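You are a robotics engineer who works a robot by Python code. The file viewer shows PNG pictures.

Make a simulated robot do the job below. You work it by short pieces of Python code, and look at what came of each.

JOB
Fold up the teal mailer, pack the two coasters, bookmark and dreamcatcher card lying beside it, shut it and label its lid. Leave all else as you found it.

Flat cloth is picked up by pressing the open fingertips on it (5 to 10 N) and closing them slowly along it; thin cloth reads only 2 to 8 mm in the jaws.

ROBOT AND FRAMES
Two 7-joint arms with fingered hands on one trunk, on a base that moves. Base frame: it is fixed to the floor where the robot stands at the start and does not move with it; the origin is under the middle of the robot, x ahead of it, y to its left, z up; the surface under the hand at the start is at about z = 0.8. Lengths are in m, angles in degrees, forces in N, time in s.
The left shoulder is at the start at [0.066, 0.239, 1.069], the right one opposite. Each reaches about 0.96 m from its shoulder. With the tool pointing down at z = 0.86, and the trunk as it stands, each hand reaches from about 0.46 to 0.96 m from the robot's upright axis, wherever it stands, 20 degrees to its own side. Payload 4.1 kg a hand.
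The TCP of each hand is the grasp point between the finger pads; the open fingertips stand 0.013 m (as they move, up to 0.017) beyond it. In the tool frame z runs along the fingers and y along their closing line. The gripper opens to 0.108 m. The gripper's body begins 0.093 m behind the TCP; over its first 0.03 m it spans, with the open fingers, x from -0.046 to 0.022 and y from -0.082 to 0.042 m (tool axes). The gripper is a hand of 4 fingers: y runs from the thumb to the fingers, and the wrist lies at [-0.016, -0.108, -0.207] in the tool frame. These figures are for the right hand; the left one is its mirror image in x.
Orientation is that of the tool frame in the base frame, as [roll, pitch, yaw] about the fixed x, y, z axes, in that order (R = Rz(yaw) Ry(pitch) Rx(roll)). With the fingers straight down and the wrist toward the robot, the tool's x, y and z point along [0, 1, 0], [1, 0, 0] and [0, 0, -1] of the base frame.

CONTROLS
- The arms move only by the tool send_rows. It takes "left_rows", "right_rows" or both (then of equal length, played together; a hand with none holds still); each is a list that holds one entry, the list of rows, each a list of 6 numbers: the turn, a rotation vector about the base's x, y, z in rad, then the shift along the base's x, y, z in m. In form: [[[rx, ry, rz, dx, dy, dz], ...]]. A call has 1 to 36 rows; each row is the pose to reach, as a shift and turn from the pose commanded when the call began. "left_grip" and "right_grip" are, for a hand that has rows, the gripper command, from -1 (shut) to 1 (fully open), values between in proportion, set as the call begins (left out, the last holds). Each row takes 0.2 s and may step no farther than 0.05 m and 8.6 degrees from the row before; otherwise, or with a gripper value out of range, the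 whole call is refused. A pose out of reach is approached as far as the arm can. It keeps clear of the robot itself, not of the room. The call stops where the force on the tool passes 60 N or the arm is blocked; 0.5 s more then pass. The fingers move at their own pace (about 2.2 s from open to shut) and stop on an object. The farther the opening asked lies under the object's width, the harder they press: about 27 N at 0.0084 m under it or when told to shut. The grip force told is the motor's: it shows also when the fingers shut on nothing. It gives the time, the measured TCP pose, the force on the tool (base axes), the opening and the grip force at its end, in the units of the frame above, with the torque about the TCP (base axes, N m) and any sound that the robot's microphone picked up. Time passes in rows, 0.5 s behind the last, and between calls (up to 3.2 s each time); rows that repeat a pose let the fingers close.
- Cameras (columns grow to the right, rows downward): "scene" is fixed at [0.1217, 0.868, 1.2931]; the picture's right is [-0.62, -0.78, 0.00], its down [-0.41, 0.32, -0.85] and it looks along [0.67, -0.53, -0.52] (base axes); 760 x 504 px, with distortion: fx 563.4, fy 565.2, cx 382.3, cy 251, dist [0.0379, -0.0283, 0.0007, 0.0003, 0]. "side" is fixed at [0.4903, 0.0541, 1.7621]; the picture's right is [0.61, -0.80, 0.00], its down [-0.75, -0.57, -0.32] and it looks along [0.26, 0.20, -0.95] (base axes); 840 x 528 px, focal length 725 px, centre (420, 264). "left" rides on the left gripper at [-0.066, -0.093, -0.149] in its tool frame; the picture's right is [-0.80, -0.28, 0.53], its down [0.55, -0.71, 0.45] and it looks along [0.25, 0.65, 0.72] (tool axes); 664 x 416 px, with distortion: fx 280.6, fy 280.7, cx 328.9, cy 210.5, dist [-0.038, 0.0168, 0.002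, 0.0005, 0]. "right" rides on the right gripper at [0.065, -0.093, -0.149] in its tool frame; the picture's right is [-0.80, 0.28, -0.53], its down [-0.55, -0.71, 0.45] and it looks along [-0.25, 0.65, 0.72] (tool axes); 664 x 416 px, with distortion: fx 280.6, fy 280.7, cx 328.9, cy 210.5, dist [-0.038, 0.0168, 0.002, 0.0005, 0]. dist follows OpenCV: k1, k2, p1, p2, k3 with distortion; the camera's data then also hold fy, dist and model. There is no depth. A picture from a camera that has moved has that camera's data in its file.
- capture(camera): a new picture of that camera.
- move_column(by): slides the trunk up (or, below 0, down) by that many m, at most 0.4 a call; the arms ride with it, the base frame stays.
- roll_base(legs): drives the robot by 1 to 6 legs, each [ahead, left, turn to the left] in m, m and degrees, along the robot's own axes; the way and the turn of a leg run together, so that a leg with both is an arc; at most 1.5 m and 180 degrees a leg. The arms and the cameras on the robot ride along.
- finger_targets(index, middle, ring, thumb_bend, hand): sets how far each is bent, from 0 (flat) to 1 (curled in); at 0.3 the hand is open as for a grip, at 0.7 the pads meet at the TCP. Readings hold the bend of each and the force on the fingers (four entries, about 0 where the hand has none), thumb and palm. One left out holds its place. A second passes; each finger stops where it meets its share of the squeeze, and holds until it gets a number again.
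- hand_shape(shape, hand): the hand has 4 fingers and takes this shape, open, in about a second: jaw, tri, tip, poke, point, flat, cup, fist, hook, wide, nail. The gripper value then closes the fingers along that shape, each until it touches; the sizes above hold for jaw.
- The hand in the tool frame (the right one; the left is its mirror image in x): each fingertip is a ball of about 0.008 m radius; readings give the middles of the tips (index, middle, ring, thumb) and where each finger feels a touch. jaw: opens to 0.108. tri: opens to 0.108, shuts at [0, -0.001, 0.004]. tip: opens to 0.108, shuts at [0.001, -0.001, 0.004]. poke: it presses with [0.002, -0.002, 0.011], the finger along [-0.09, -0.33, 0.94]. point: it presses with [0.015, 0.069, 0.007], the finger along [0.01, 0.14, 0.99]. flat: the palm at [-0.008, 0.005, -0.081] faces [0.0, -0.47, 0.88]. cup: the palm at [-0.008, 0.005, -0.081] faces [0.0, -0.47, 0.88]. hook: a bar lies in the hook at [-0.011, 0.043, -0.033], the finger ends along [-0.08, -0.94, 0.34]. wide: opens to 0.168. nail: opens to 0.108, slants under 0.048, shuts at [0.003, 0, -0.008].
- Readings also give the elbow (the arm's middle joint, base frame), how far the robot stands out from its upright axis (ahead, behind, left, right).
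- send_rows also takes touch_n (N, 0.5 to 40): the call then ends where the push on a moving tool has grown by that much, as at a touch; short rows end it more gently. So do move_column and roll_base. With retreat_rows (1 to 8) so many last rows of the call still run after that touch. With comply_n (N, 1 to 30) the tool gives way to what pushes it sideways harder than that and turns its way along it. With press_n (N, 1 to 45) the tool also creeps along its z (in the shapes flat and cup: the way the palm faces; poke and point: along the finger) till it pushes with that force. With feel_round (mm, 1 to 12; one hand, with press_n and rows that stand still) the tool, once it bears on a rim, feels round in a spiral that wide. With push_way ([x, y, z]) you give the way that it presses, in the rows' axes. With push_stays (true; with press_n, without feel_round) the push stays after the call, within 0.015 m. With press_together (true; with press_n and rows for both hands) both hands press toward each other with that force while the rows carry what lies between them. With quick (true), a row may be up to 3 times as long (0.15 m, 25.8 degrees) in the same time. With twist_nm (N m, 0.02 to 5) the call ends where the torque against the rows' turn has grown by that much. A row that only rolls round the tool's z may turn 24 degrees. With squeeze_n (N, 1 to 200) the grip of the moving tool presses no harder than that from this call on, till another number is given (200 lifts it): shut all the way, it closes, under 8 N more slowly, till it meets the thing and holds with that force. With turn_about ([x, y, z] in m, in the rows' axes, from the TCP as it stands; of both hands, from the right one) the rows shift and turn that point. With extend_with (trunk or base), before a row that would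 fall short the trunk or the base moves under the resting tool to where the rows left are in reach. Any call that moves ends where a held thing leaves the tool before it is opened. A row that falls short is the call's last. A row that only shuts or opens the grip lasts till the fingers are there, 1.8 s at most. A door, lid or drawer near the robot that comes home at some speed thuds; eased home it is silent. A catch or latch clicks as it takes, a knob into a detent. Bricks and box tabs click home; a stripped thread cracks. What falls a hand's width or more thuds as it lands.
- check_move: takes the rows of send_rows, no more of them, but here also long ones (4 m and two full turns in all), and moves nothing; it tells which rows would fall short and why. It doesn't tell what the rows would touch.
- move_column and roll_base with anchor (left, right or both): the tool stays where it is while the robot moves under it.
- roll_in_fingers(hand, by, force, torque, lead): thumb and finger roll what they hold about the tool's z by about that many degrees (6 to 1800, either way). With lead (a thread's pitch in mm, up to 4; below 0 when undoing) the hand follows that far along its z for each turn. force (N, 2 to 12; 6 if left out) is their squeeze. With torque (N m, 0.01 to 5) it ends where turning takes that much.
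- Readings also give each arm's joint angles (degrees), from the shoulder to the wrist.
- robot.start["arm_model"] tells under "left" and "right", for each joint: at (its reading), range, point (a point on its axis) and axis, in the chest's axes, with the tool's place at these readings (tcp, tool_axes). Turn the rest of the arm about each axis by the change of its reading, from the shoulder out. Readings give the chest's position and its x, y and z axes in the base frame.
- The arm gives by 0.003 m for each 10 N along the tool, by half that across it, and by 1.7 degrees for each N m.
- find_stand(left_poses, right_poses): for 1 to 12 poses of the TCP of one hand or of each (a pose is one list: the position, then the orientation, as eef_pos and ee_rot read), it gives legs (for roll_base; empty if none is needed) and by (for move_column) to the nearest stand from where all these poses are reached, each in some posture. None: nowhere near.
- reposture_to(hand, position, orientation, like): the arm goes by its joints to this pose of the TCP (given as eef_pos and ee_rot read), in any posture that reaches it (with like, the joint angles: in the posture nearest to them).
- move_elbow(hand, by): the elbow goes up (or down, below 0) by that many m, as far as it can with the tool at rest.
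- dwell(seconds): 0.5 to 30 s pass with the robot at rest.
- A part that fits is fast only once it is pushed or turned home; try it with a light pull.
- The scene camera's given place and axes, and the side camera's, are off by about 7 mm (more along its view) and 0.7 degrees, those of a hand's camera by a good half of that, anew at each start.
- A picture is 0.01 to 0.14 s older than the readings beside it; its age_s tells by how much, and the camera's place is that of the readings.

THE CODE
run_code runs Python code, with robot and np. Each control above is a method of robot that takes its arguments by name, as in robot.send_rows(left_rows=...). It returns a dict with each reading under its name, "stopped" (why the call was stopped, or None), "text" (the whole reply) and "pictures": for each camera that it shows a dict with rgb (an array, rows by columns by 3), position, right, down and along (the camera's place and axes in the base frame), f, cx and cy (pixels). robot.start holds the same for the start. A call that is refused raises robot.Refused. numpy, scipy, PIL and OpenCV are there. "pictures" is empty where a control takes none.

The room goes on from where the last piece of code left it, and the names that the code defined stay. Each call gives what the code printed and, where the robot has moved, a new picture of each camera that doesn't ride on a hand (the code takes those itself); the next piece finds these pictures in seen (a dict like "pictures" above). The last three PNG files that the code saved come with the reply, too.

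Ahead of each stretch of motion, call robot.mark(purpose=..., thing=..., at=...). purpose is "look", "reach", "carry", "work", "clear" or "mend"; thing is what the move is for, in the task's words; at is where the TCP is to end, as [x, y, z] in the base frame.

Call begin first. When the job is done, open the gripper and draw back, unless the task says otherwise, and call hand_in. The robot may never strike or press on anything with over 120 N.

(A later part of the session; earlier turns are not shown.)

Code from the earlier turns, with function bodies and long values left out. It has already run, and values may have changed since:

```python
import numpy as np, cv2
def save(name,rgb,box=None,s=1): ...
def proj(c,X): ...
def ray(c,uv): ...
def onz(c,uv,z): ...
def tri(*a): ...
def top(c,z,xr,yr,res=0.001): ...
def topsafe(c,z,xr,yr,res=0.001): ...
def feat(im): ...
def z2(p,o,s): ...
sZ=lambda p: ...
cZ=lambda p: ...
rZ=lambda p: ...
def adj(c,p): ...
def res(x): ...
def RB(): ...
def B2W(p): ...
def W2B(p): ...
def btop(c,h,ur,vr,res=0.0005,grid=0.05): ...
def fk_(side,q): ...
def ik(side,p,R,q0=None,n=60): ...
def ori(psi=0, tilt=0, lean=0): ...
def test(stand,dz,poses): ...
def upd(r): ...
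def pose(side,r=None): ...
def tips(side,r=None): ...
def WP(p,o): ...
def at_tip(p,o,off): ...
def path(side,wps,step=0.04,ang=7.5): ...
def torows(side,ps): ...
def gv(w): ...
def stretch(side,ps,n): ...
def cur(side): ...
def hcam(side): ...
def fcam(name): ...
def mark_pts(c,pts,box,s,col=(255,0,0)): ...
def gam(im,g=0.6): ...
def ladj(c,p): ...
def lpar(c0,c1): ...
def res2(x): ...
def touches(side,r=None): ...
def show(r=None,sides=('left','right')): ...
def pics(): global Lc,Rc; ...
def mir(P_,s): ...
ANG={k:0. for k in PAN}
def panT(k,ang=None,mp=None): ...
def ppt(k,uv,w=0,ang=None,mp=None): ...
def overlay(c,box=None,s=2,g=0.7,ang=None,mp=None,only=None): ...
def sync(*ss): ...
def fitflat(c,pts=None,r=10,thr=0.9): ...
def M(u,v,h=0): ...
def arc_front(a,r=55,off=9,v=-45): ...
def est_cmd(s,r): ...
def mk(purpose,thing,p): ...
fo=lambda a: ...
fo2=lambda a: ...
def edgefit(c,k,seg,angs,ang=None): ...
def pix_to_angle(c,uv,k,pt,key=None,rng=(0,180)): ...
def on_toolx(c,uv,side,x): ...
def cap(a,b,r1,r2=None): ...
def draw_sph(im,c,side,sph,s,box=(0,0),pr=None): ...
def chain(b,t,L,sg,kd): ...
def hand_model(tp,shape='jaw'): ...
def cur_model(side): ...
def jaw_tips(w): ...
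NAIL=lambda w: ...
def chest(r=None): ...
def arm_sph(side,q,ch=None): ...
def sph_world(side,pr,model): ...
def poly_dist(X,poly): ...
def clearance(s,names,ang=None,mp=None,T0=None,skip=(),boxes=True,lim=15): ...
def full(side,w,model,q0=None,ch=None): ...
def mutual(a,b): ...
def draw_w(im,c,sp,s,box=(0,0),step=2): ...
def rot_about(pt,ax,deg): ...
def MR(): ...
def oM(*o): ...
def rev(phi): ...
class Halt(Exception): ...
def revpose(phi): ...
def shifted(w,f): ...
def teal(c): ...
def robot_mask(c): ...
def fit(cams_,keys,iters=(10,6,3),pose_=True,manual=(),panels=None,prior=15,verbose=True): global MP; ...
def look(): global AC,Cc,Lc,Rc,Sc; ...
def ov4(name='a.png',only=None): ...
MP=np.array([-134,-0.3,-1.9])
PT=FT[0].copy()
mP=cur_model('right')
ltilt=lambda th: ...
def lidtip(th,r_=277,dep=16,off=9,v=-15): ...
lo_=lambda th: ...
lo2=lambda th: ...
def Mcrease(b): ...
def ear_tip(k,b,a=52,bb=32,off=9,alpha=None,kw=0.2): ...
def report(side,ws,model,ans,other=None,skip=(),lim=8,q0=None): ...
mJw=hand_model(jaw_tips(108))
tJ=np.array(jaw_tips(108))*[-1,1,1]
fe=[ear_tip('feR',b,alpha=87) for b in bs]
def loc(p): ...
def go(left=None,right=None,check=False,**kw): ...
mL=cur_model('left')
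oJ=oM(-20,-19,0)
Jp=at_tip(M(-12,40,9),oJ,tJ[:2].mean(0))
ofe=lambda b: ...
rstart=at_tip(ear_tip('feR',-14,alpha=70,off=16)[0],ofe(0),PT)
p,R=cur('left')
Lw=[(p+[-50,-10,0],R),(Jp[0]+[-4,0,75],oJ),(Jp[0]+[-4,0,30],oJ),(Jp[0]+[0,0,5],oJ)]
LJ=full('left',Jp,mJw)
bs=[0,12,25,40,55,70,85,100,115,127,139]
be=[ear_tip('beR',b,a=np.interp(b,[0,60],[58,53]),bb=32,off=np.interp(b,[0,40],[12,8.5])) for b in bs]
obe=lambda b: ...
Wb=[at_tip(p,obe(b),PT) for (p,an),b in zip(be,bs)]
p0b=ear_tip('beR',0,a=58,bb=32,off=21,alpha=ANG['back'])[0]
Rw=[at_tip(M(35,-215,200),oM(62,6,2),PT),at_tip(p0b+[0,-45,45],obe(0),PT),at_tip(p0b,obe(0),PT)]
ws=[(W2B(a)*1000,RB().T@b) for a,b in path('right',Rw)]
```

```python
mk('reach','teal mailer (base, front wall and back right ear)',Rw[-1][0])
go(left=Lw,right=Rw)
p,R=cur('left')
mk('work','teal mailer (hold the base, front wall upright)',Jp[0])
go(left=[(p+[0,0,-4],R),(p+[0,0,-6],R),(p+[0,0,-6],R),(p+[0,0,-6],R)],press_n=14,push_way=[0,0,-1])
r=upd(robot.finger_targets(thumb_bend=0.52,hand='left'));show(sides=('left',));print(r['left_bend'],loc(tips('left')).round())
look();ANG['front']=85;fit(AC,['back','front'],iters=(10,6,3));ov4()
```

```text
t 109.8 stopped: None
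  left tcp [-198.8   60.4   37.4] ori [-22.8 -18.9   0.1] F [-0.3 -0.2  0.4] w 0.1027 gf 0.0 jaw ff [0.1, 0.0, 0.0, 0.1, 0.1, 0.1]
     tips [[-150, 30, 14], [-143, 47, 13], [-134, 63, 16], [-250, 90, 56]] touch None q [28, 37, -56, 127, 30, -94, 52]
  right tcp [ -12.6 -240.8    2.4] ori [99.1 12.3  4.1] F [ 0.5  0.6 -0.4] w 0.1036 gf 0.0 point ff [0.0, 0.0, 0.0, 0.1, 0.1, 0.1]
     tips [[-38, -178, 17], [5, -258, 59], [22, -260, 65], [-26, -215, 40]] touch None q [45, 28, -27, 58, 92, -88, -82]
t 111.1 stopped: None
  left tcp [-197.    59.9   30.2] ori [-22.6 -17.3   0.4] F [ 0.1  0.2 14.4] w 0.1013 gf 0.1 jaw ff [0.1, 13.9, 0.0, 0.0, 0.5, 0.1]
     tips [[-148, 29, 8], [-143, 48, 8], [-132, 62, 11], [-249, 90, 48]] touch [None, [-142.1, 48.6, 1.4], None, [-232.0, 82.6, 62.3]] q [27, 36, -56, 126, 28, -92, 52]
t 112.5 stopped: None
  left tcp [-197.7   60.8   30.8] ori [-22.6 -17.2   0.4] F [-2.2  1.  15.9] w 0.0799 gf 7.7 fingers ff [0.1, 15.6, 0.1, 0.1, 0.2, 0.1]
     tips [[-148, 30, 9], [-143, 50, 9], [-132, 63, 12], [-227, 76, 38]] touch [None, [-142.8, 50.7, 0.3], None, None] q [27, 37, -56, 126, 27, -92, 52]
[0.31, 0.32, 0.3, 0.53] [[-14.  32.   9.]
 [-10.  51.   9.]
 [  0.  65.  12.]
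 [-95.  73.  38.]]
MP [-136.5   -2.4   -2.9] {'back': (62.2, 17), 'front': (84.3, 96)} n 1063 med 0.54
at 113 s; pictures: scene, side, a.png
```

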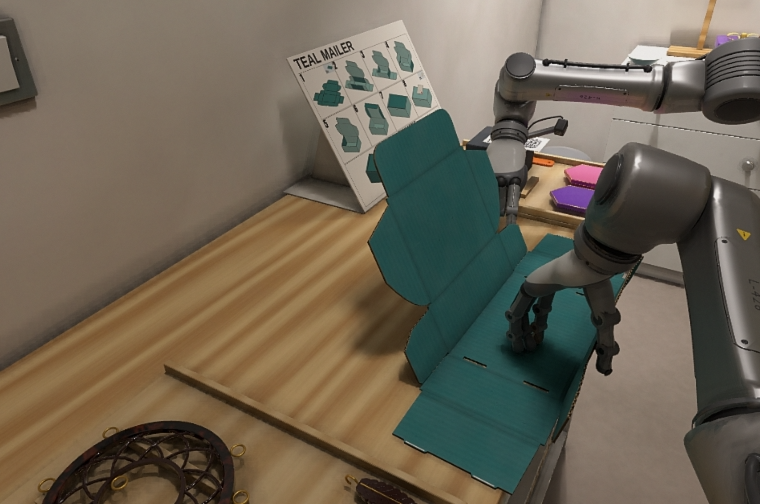

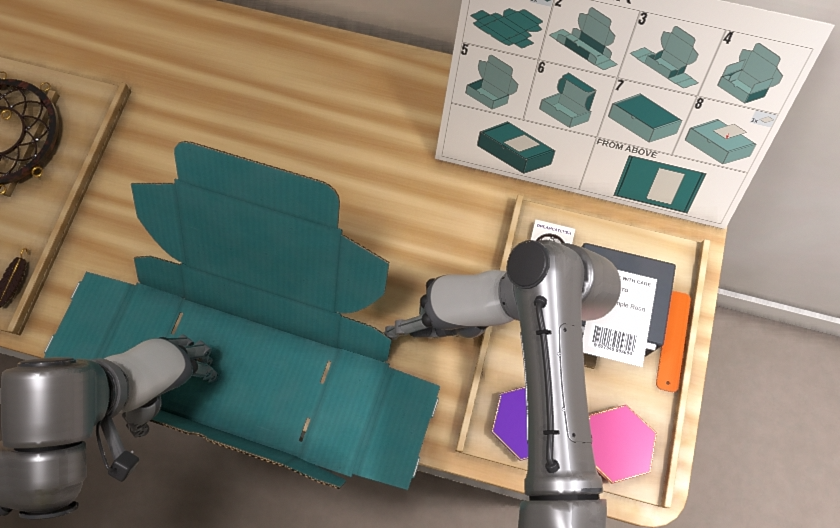

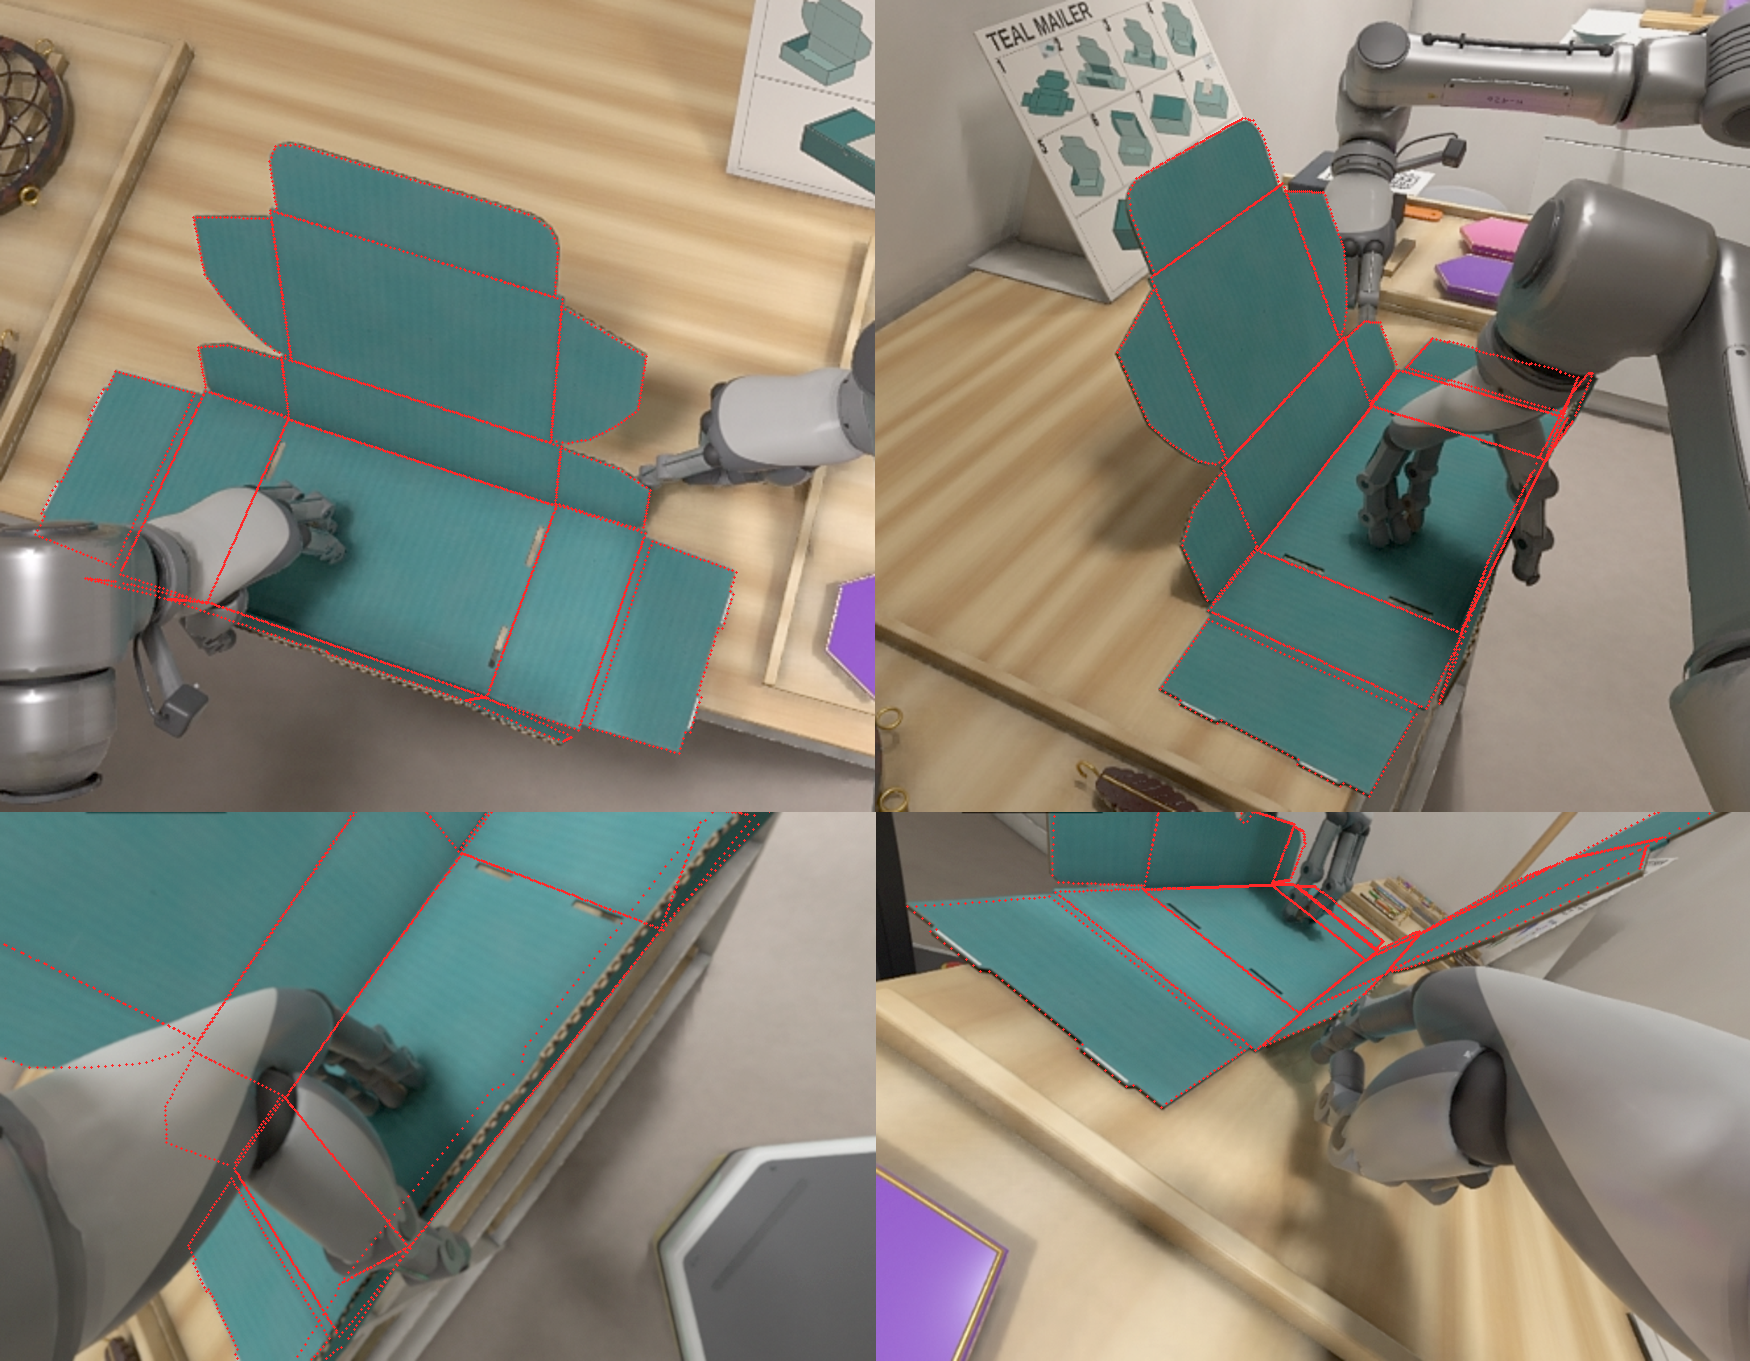

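```python
import inspect
print(MP, ANG)
for w in Wb: print(np.round(w[0],1), np.round(w[1],2).tolist() if not isinstance(w[1],tuple) else w[1])
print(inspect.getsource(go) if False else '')
show()
Sc,Cc,Rc,Lc,AC=look() if False else (None,)*5
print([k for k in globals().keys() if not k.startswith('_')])
```

```text
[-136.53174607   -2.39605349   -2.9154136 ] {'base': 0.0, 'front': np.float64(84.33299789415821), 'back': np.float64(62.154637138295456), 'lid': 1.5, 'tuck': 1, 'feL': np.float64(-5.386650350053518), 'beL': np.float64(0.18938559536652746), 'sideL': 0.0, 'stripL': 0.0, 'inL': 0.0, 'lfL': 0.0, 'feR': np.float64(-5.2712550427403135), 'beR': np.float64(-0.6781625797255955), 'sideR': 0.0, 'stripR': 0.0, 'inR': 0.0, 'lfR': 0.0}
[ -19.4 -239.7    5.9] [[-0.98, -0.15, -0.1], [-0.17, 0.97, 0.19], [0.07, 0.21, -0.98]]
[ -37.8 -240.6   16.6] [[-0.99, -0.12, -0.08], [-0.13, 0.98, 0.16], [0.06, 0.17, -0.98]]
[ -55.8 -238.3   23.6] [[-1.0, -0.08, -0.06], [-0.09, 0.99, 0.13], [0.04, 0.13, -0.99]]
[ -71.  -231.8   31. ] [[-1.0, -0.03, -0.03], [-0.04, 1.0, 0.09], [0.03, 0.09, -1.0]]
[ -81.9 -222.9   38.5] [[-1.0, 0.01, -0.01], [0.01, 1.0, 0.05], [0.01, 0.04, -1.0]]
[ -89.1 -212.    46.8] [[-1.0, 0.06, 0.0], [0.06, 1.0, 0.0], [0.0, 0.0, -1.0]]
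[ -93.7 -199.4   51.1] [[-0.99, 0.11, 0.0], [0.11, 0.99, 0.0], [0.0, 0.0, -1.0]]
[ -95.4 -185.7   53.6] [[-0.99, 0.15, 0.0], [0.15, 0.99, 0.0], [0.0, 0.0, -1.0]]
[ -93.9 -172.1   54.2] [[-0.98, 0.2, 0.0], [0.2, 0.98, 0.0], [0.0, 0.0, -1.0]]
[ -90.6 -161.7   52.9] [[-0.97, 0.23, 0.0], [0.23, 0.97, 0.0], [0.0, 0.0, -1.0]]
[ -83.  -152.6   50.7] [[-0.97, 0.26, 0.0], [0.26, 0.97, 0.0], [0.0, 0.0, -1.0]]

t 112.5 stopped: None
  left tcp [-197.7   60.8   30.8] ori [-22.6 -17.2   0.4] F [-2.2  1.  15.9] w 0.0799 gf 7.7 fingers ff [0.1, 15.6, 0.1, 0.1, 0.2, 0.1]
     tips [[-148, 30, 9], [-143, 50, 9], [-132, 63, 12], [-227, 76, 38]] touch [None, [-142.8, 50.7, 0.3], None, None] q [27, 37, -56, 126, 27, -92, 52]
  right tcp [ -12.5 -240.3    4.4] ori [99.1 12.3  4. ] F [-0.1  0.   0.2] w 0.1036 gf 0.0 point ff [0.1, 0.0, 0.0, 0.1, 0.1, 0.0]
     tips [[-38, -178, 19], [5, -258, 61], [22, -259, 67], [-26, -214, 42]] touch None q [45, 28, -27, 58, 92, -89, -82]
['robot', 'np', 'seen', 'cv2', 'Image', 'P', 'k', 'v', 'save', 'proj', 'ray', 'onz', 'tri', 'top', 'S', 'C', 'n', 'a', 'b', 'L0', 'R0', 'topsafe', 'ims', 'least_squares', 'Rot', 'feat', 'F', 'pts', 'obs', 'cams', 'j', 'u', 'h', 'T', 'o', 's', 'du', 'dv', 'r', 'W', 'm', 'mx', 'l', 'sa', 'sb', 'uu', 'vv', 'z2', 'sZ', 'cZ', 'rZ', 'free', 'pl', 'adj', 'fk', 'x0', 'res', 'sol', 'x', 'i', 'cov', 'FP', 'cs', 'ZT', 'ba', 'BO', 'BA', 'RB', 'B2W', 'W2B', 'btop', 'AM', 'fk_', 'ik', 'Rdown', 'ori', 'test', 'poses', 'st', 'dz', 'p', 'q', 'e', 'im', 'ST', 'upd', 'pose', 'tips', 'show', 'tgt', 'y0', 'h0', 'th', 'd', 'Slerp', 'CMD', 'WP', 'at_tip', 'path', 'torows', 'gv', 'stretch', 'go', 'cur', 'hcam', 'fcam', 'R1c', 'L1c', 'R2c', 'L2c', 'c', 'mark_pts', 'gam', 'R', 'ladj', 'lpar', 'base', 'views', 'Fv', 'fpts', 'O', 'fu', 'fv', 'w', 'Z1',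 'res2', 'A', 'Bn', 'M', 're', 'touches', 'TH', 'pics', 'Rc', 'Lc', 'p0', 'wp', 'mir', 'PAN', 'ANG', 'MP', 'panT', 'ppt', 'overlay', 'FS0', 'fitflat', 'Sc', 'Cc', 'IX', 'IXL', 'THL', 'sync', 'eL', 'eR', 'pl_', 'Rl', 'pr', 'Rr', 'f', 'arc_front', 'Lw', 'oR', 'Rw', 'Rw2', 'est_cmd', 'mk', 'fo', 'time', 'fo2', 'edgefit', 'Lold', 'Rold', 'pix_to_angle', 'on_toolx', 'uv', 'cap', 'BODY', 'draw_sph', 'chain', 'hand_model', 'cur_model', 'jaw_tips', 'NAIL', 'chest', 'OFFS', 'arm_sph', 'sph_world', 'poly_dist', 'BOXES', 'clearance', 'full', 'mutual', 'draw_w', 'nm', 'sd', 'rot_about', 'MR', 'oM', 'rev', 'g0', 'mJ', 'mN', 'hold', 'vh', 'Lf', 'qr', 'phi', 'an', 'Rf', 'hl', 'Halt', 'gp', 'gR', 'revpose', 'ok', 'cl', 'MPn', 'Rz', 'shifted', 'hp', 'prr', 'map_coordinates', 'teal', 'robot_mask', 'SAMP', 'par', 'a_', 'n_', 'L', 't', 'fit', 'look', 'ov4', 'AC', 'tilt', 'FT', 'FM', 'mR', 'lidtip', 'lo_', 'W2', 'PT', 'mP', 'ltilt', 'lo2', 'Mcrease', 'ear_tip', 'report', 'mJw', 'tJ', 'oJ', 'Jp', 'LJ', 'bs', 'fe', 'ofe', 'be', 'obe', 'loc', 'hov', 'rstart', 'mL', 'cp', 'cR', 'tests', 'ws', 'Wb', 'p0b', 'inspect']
at 113 s; pictures: none, as the robot has not moved
```

```python
mk("work","back right corner ear of the mailer",Wb[-1][0])
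go(right=Wb)
show()
Sc,Cc,Rc,Lc,AC=look()
ov4()
```

```text
t 116.2 stopped: None
  right tcp [ -83.7 -153.6   52.4] ori [75.4  0.2 -0.1] F [ 0.1 -0.5  0.4] w 0.0 gf 0.0 point ff [0.6, 0.0, 0.0, 0.0, 0.0, 0.0]
     tips [[-81, -82, 53], [-76, -164, 113], [-61, -171, 121], [-86, -117, 82]] touch [[-74.9, -76.6, 48.5], None, None, None] q [30, 30, -33, 106, 61, -77, -27]
t 116.2 stopped: None
  left tcp [-197.9   61.    31.1] ori [-22.6 -17.2   0.4] F [-0.9  0.9 16.2] w 0.0776 gf 8.1 fingers ff [0.0, 16.0, 0.0, 0.0, 0.5, 0.0]
     tips [[-149, 30, 9], [-143, 48, 9], [-133, 63, 12], [-224, 75, 38]] touch [None, [-142.9, 50.0, 1.3], None, [-216.9, 74.6, 67.2]] q [27, 37, -56, 126, 27, -92, 52]
  right tcp [ -83.7 -153.6   52.4] ori [75.4  0.2 -0.1] F [ 0.1 -0.5  0.4] w 0.0 gf 0.0 point ff [0.6, 0.0, 0.0, 0.0, 0.0, 0.0]
     tips [[-81, -82, 53], [-76, -164, 113], [-61, -171, 121], [-86, -117, 82]] touch [[-74.9, -76.6, 48.5], None, None, None] q [30, 30, -33, 106, 61, -77, -27]
Traceback (most recent call last):
  File "code60", line 4, in <module>
    Sc,Cc,Rc,Lc,AC=look()
    ^^^^^^^^^^^^^^
TypeError: cannot unpack non-iterable NoneType object
at 116 s; pictures: scene, side
```

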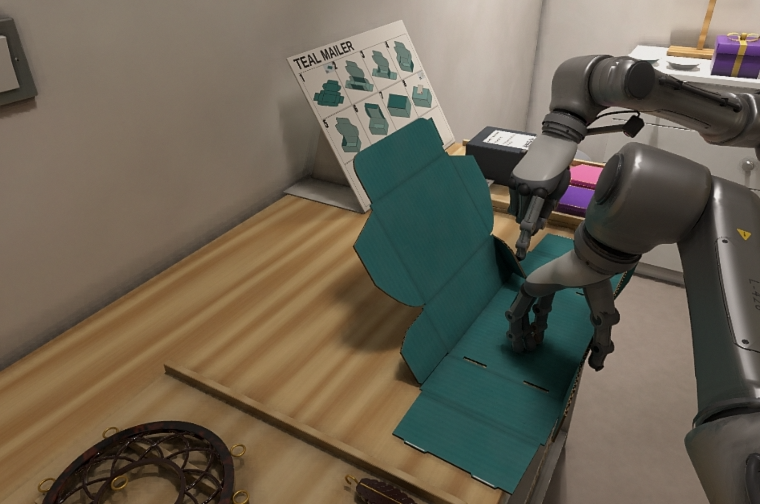

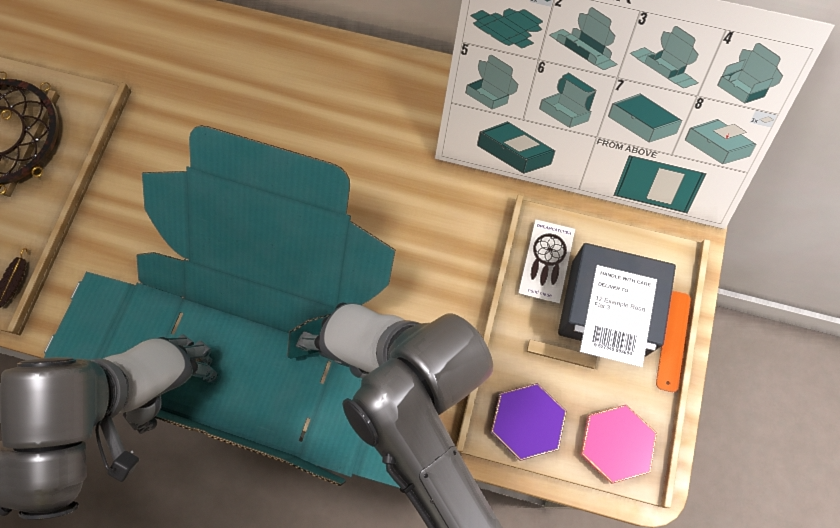

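```python
look()
ANG['beR']=135
fit(AC,['beR','back','front'])
print(ANG,MP)
ov4()
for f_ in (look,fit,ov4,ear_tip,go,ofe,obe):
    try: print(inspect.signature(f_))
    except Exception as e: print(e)
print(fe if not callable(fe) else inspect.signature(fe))
```

```text
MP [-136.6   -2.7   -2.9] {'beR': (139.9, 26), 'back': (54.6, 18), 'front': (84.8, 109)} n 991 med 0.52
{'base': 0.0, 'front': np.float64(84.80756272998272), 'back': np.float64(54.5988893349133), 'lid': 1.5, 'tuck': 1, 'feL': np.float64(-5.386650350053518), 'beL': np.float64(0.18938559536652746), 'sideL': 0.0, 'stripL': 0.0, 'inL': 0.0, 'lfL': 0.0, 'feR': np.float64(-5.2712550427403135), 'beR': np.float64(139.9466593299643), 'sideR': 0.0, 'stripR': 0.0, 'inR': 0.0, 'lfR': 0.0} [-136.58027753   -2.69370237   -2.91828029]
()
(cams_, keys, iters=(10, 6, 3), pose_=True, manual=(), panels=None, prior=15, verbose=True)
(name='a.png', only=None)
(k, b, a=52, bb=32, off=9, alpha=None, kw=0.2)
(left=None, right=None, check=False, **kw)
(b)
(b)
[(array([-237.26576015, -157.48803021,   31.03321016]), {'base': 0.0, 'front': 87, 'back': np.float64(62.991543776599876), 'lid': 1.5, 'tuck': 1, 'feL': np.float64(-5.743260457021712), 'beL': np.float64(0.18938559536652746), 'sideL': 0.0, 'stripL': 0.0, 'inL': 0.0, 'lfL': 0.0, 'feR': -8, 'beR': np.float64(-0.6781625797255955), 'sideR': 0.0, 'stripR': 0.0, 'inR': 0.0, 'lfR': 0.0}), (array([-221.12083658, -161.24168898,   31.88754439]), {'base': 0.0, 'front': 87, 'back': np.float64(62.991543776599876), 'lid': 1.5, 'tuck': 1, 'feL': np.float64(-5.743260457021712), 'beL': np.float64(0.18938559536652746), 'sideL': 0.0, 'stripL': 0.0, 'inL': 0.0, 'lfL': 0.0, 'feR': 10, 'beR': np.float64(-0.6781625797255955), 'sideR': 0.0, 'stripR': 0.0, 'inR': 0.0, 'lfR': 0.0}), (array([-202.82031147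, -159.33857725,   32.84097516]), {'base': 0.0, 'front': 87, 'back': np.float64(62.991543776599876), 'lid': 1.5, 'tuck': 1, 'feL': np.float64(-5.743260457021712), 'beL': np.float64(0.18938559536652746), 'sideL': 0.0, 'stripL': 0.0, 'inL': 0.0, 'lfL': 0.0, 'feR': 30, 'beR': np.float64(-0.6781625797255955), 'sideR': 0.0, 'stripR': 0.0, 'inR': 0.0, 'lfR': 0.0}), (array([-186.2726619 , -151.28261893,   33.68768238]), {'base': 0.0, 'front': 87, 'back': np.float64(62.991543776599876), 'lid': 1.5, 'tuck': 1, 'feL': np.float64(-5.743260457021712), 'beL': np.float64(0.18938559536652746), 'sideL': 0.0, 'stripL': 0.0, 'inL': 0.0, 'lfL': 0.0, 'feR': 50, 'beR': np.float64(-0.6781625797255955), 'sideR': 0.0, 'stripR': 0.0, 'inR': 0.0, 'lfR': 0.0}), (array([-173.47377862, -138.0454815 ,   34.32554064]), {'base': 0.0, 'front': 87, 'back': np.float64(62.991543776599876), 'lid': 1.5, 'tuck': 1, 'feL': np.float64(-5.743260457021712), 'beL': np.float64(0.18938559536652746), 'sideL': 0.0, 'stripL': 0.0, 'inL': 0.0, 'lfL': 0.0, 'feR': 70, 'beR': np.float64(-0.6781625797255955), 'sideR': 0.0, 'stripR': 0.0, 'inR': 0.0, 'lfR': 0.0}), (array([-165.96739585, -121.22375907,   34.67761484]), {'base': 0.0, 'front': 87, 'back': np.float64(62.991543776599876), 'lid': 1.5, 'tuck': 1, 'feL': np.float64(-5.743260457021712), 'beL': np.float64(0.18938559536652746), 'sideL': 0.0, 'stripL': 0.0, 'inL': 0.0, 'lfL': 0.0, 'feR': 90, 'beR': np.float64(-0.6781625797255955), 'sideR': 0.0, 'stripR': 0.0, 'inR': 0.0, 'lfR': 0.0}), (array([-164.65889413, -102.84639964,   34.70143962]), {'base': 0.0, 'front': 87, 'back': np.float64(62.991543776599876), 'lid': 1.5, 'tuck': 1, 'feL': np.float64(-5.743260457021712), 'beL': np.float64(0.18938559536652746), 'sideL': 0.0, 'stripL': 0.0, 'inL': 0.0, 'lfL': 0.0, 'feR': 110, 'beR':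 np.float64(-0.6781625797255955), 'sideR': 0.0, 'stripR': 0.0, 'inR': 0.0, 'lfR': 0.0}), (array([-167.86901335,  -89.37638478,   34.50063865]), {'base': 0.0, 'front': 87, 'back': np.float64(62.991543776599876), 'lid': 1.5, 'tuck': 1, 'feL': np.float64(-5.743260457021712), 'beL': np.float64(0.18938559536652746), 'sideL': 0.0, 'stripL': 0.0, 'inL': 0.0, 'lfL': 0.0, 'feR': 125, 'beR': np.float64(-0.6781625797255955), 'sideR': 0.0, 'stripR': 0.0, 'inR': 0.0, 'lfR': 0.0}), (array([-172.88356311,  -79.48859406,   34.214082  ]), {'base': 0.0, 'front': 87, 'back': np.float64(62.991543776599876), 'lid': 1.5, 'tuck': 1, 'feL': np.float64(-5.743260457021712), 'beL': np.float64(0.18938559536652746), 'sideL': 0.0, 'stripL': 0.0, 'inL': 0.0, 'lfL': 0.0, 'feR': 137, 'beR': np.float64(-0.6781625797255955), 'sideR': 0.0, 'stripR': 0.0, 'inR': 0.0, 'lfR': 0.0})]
at 116 s; pictures: a.png
```

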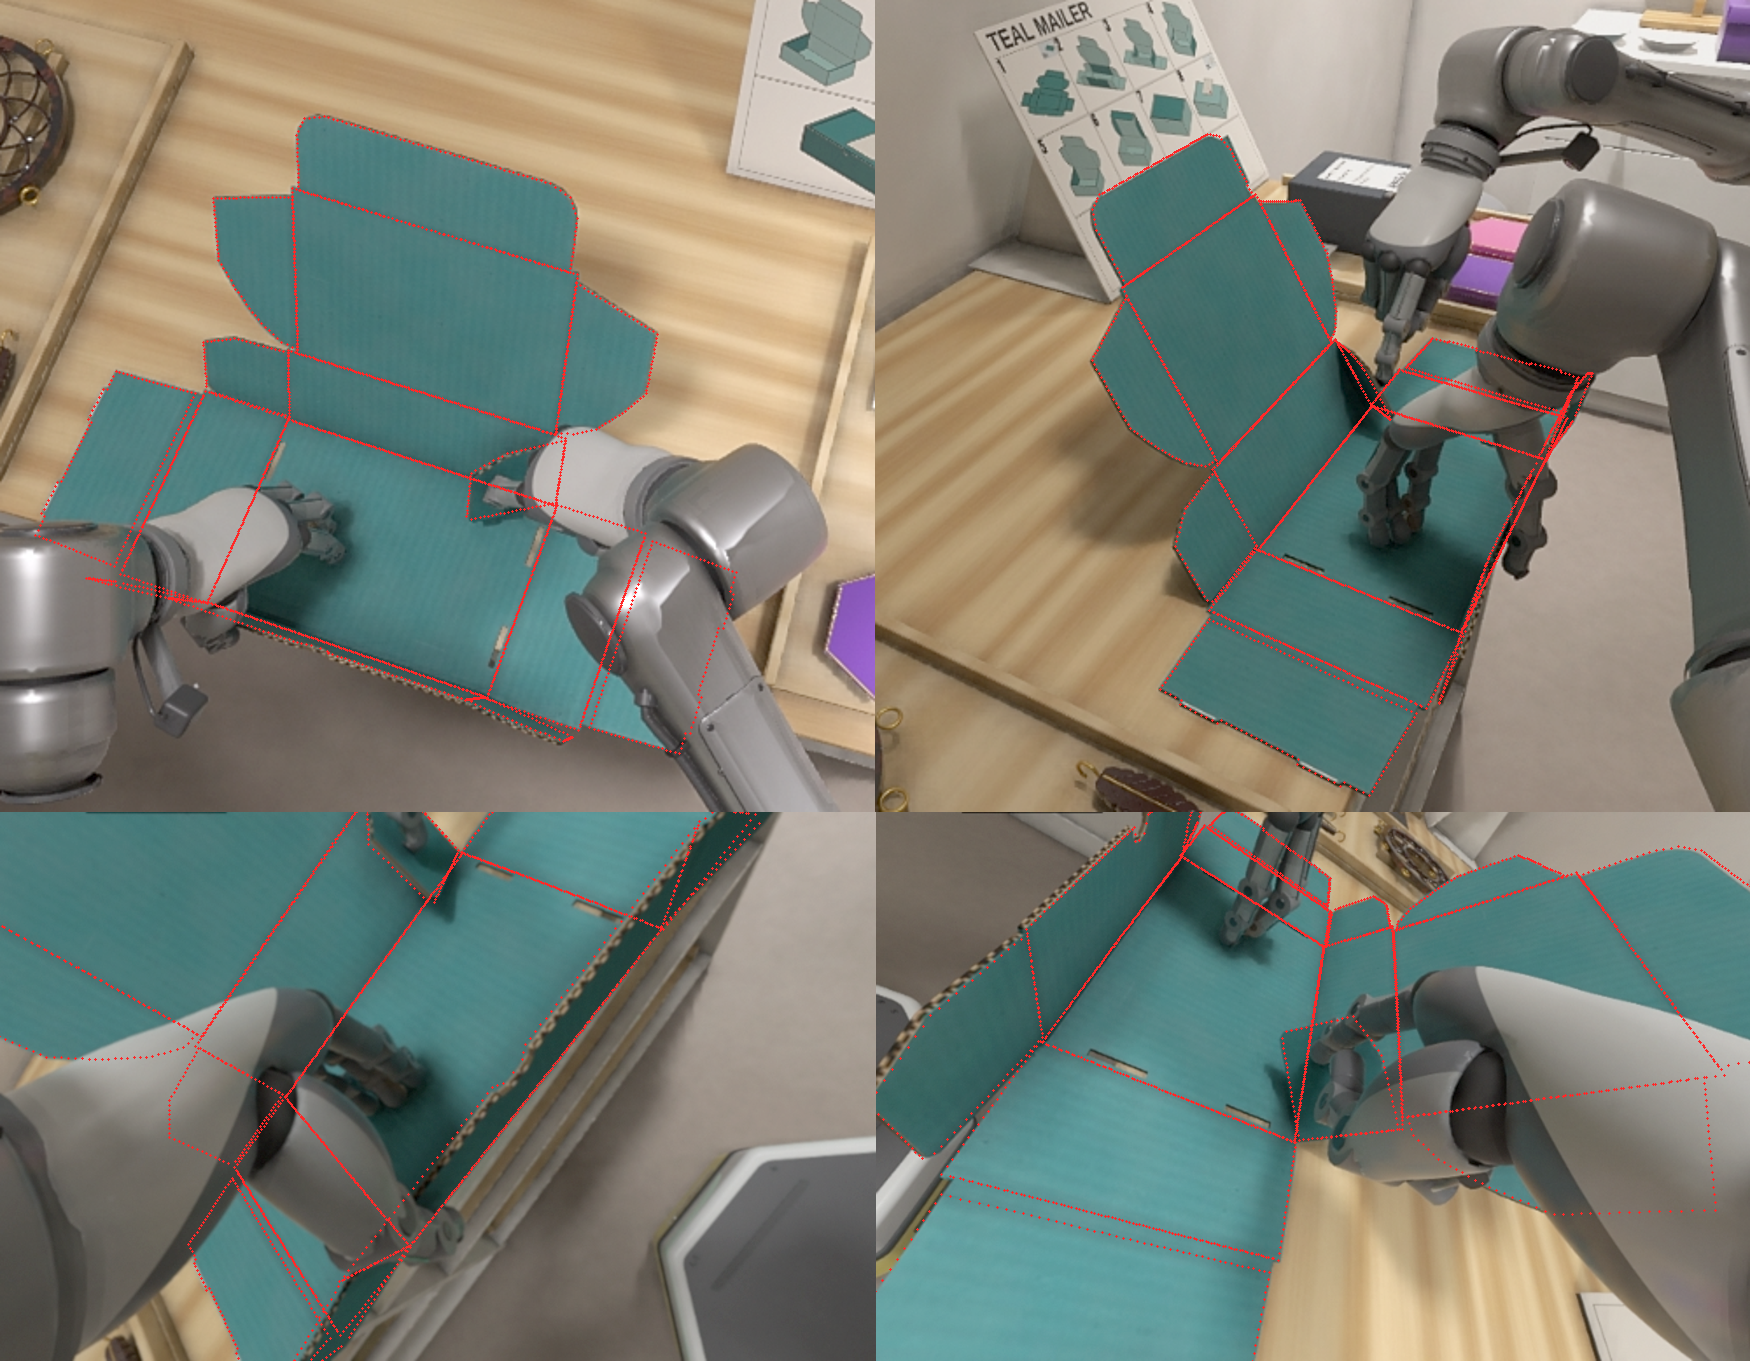

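```python
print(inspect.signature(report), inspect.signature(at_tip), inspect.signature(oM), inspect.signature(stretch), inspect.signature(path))
for b in (-8,30,90,137): print(b, ofe(b))
ANG2=dict(ANG); ANG2['beR']=72; ANG2['back']=62
bsF=[-8,10,30,50,70,90,110,125,138]
ANG['front']=86
feL_=[ear_tip('feR',b) for b in bsF]
print([np.round(loc(e[0] if isinstance(e,tuple) else e),1) for e in feL_])
ptip=np.array(tips('right')[0]) if False else None
print(cur('right'))
print(np.round(loc(np.array([-81,-82,53.])),1))
```

```text
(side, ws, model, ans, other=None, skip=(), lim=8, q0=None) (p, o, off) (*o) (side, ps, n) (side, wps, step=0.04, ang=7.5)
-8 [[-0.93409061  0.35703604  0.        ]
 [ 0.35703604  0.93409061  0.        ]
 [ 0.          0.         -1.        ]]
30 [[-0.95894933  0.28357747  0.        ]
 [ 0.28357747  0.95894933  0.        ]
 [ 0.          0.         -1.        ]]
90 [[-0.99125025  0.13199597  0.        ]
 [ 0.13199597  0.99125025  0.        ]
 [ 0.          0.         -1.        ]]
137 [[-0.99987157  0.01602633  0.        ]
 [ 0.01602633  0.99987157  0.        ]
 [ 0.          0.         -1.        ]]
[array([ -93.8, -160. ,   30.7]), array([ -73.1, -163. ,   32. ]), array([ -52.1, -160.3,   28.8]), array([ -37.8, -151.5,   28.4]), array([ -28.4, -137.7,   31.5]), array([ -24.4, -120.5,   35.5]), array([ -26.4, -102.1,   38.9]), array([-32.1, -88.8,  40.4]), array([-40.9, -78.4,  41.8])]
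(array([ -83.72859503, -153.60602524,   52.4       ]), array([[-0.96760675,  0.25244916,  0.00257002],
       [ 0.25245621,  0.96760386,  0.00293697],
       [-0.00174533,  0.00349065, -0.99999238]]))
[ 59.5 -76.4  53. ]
at 116 s; pictures: none, as the robot has not moved
```

```python
def wt(pl,o,off=PT): 
    return (at_tip(M(*pl),o,off),o)
o0=ofe(-8)
tr=[wt((56,-130,52),o0),wt((40,-178,48),o0),wt((-25,-200,42),o0),wt((-80,-202,35),o0),wt((-103,-188,32),o0),wt((-101,-166,31),o0)]
print(type(at_tip(M(0,0,0),o0,PT)), at_tip(M(0,0,0),o0,PT))
```

```text
<class 'tuple'> (array([-148.05878847,  -72.49609335,   -0.8       ]), array([[-0.93409061,  0.35703604,  0.        ],
       [ 0.35703604,  0.93409061,  0.        ],
       [ 0.        ,  0.        , -1.        ]]))
at 116 s; pictures: none, as the robot has not moved
```

```python
def wt(pl,o,off=PT): 
    return at_tip(M(*pl),o,off)
o0=ofe(-8)
tr=[wt((56,-130,52),o0),wt((40,-178,48),o0),wt((-25,-200,42),o0),wt((-80,-202,35),o0),wt((-103,-188,32),o0),wt((-101,-166,31),o0)]
Wf=[at_tip(p_,ofe(a_['feR']),PT) for p_,a_ in fe]
ANG2['front']=85
ans=[ANG2]*len(tr)+[dict(a_,beR=72) for p_,a_ in fe]
report('right',tr+Wf,mP,ans,other=None)
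go(right=tr+Wf,check=True)
```

```text
0 [ -99 -205   51] {'index/beR': -3, 'indextip/beR': -4}  [111 -76 -24] 
1 [-117 -252   47] {}  [113 -75 -28] 
2 [-183 -271   41] {}  [123 -74 -26] 
3 [-238 -270   34] {}  [131 -73 -25] 
4 [-260 -255   31] {}  [134 -73 -23] 
5 [-257 -233   30] {'index/feR': 7, 'indextip/feR': 7}  [134 -74 -21] 
6 [-249 -227   30] {'index/feR': -2, 'indextip/feR': -2}  [133 -75 -20] 
7 [-231 -231   31] {'index/feR': 0, 'indextip/feR': -1}  [130 -75 -23] 
8 [-209 -230   32] {'index/feR': 2, 'indextip/feR': -1}  [126 -75 -26] 
9 [-189 -222   33] {'index/feR': 3, 'indextip/feR': -1}  [122 -76 -29] 
10 [-172 -209   34] {'index/feR': 4, 'indextip/feR': -1}  [119 -76 -31] 
11 [-161 -192   34] {'index/feR': 4, 'indextip/feR': -1}  [117 -77 -33] 
12 [-156 -173   34] {'index/feR': 4, 'indextip/feR': 0}  [115 -78 -34] 
13 [-157 -159   34] {'index/feR': 4, 'indextip/feR': 0, 'ring/beR': 6}  [114 -78 -35] 
14 [-160 -149   33] {'index/feR': 4, 'indextip/feR': 0}  [114 -79 -35] 
19 rows: every row is in reach
at 116 s; pictures: scene, side
```

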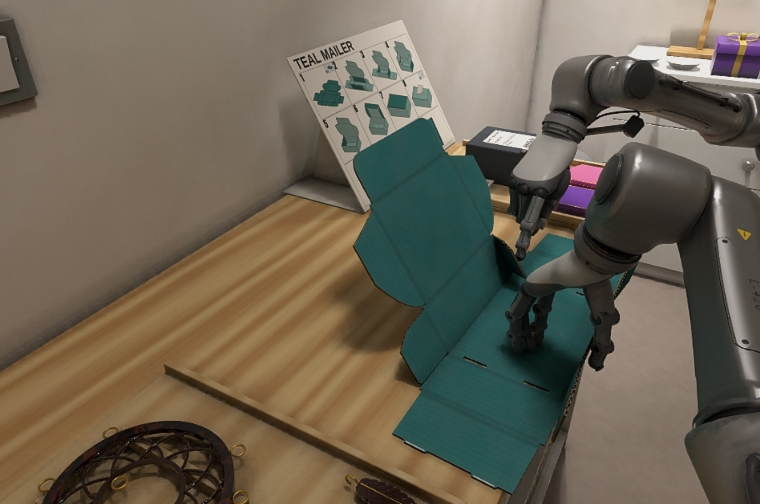

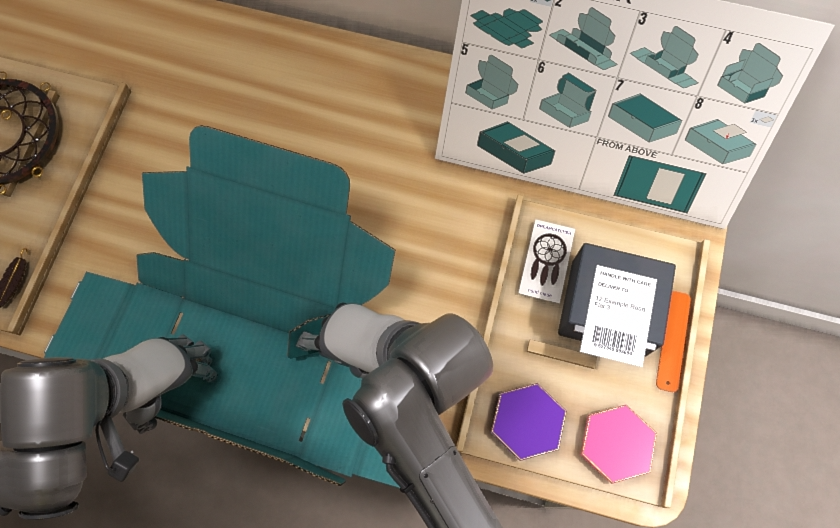

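```python
mk("reach","front right corner ear of the mailer",tr[-1][0])
go(right=tr,quiet=True)
mk("work","front right corner ear of the mailer",Wf[-1][0])
go(right=Wf)
show()
look()
ANG.update(beR=72,back=61,feR=135)
fit(AC,['beR','back','front','feR'])
ov4()
```

```text
(resumed after false held-thing stop)
t 122.0 stopped: None
  right tcp [-158.6 -149.1   34.9] ori [89.2 -0.4  0.1] F [ 0.8  0.  -0.3] w 0.0 gf 0.0 point ff [0.7, 0.1, 0.0, 0.1, 0.0, 0.1]
     tips [[-173, -80, 34], [-149, -156, 96], [-132, -159, 103], [-169, -114, 64]] touch [[-178.5, -74.2, 29.7], None, None, None] q [25, 34, -37, 115, 66, -79, -35]
t 122.0 stopped: None
  left tcp [-195.7   58.7   32.7] ori [-22.3 -16.5   0.7] F [-0.1  1.2  4.8] w 0.0774 gf 2.9 fingers ff [0.0, 4.9, 0.0, 0.0, 0.5, 0.0]
     tips [[-146, 28, 11], [-135, 43, 9], [-130, 61, 14], [-222, 73, 39]] touch [None, [-131.8, 43.5, 0.5], None, [-215.4, 71.3, 67.0]] q [27, 37, -56, 127, 27, -92, 52]
  right tcp [-158.6 -149.1   34.9] ori [89.2 -0.4  0.1] F [ 0.8  0.  -0.3] w 0.0 gf 0.0 point ff [0.7, 0.1, 0.0, 0.1, 0.0, 0.1]
     tips [[-173, -80, 34], [-149, -156, 96], [-132, -159, 103], [-169, -114, 64]] touch [[-178.5, -74.2, 29.7], None, None, None] q [25, 34, -37, 115, 66, -79, -35]
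MP [-131.5   -3.9   -1.1] {'beR': (81.2, 35), 'back': (53.3, 19), 'front': (83.5, 128), 'feR': (151.9, 33)} n 916 med 0.53
at 122 s; pictures: scene, side, a.png
```

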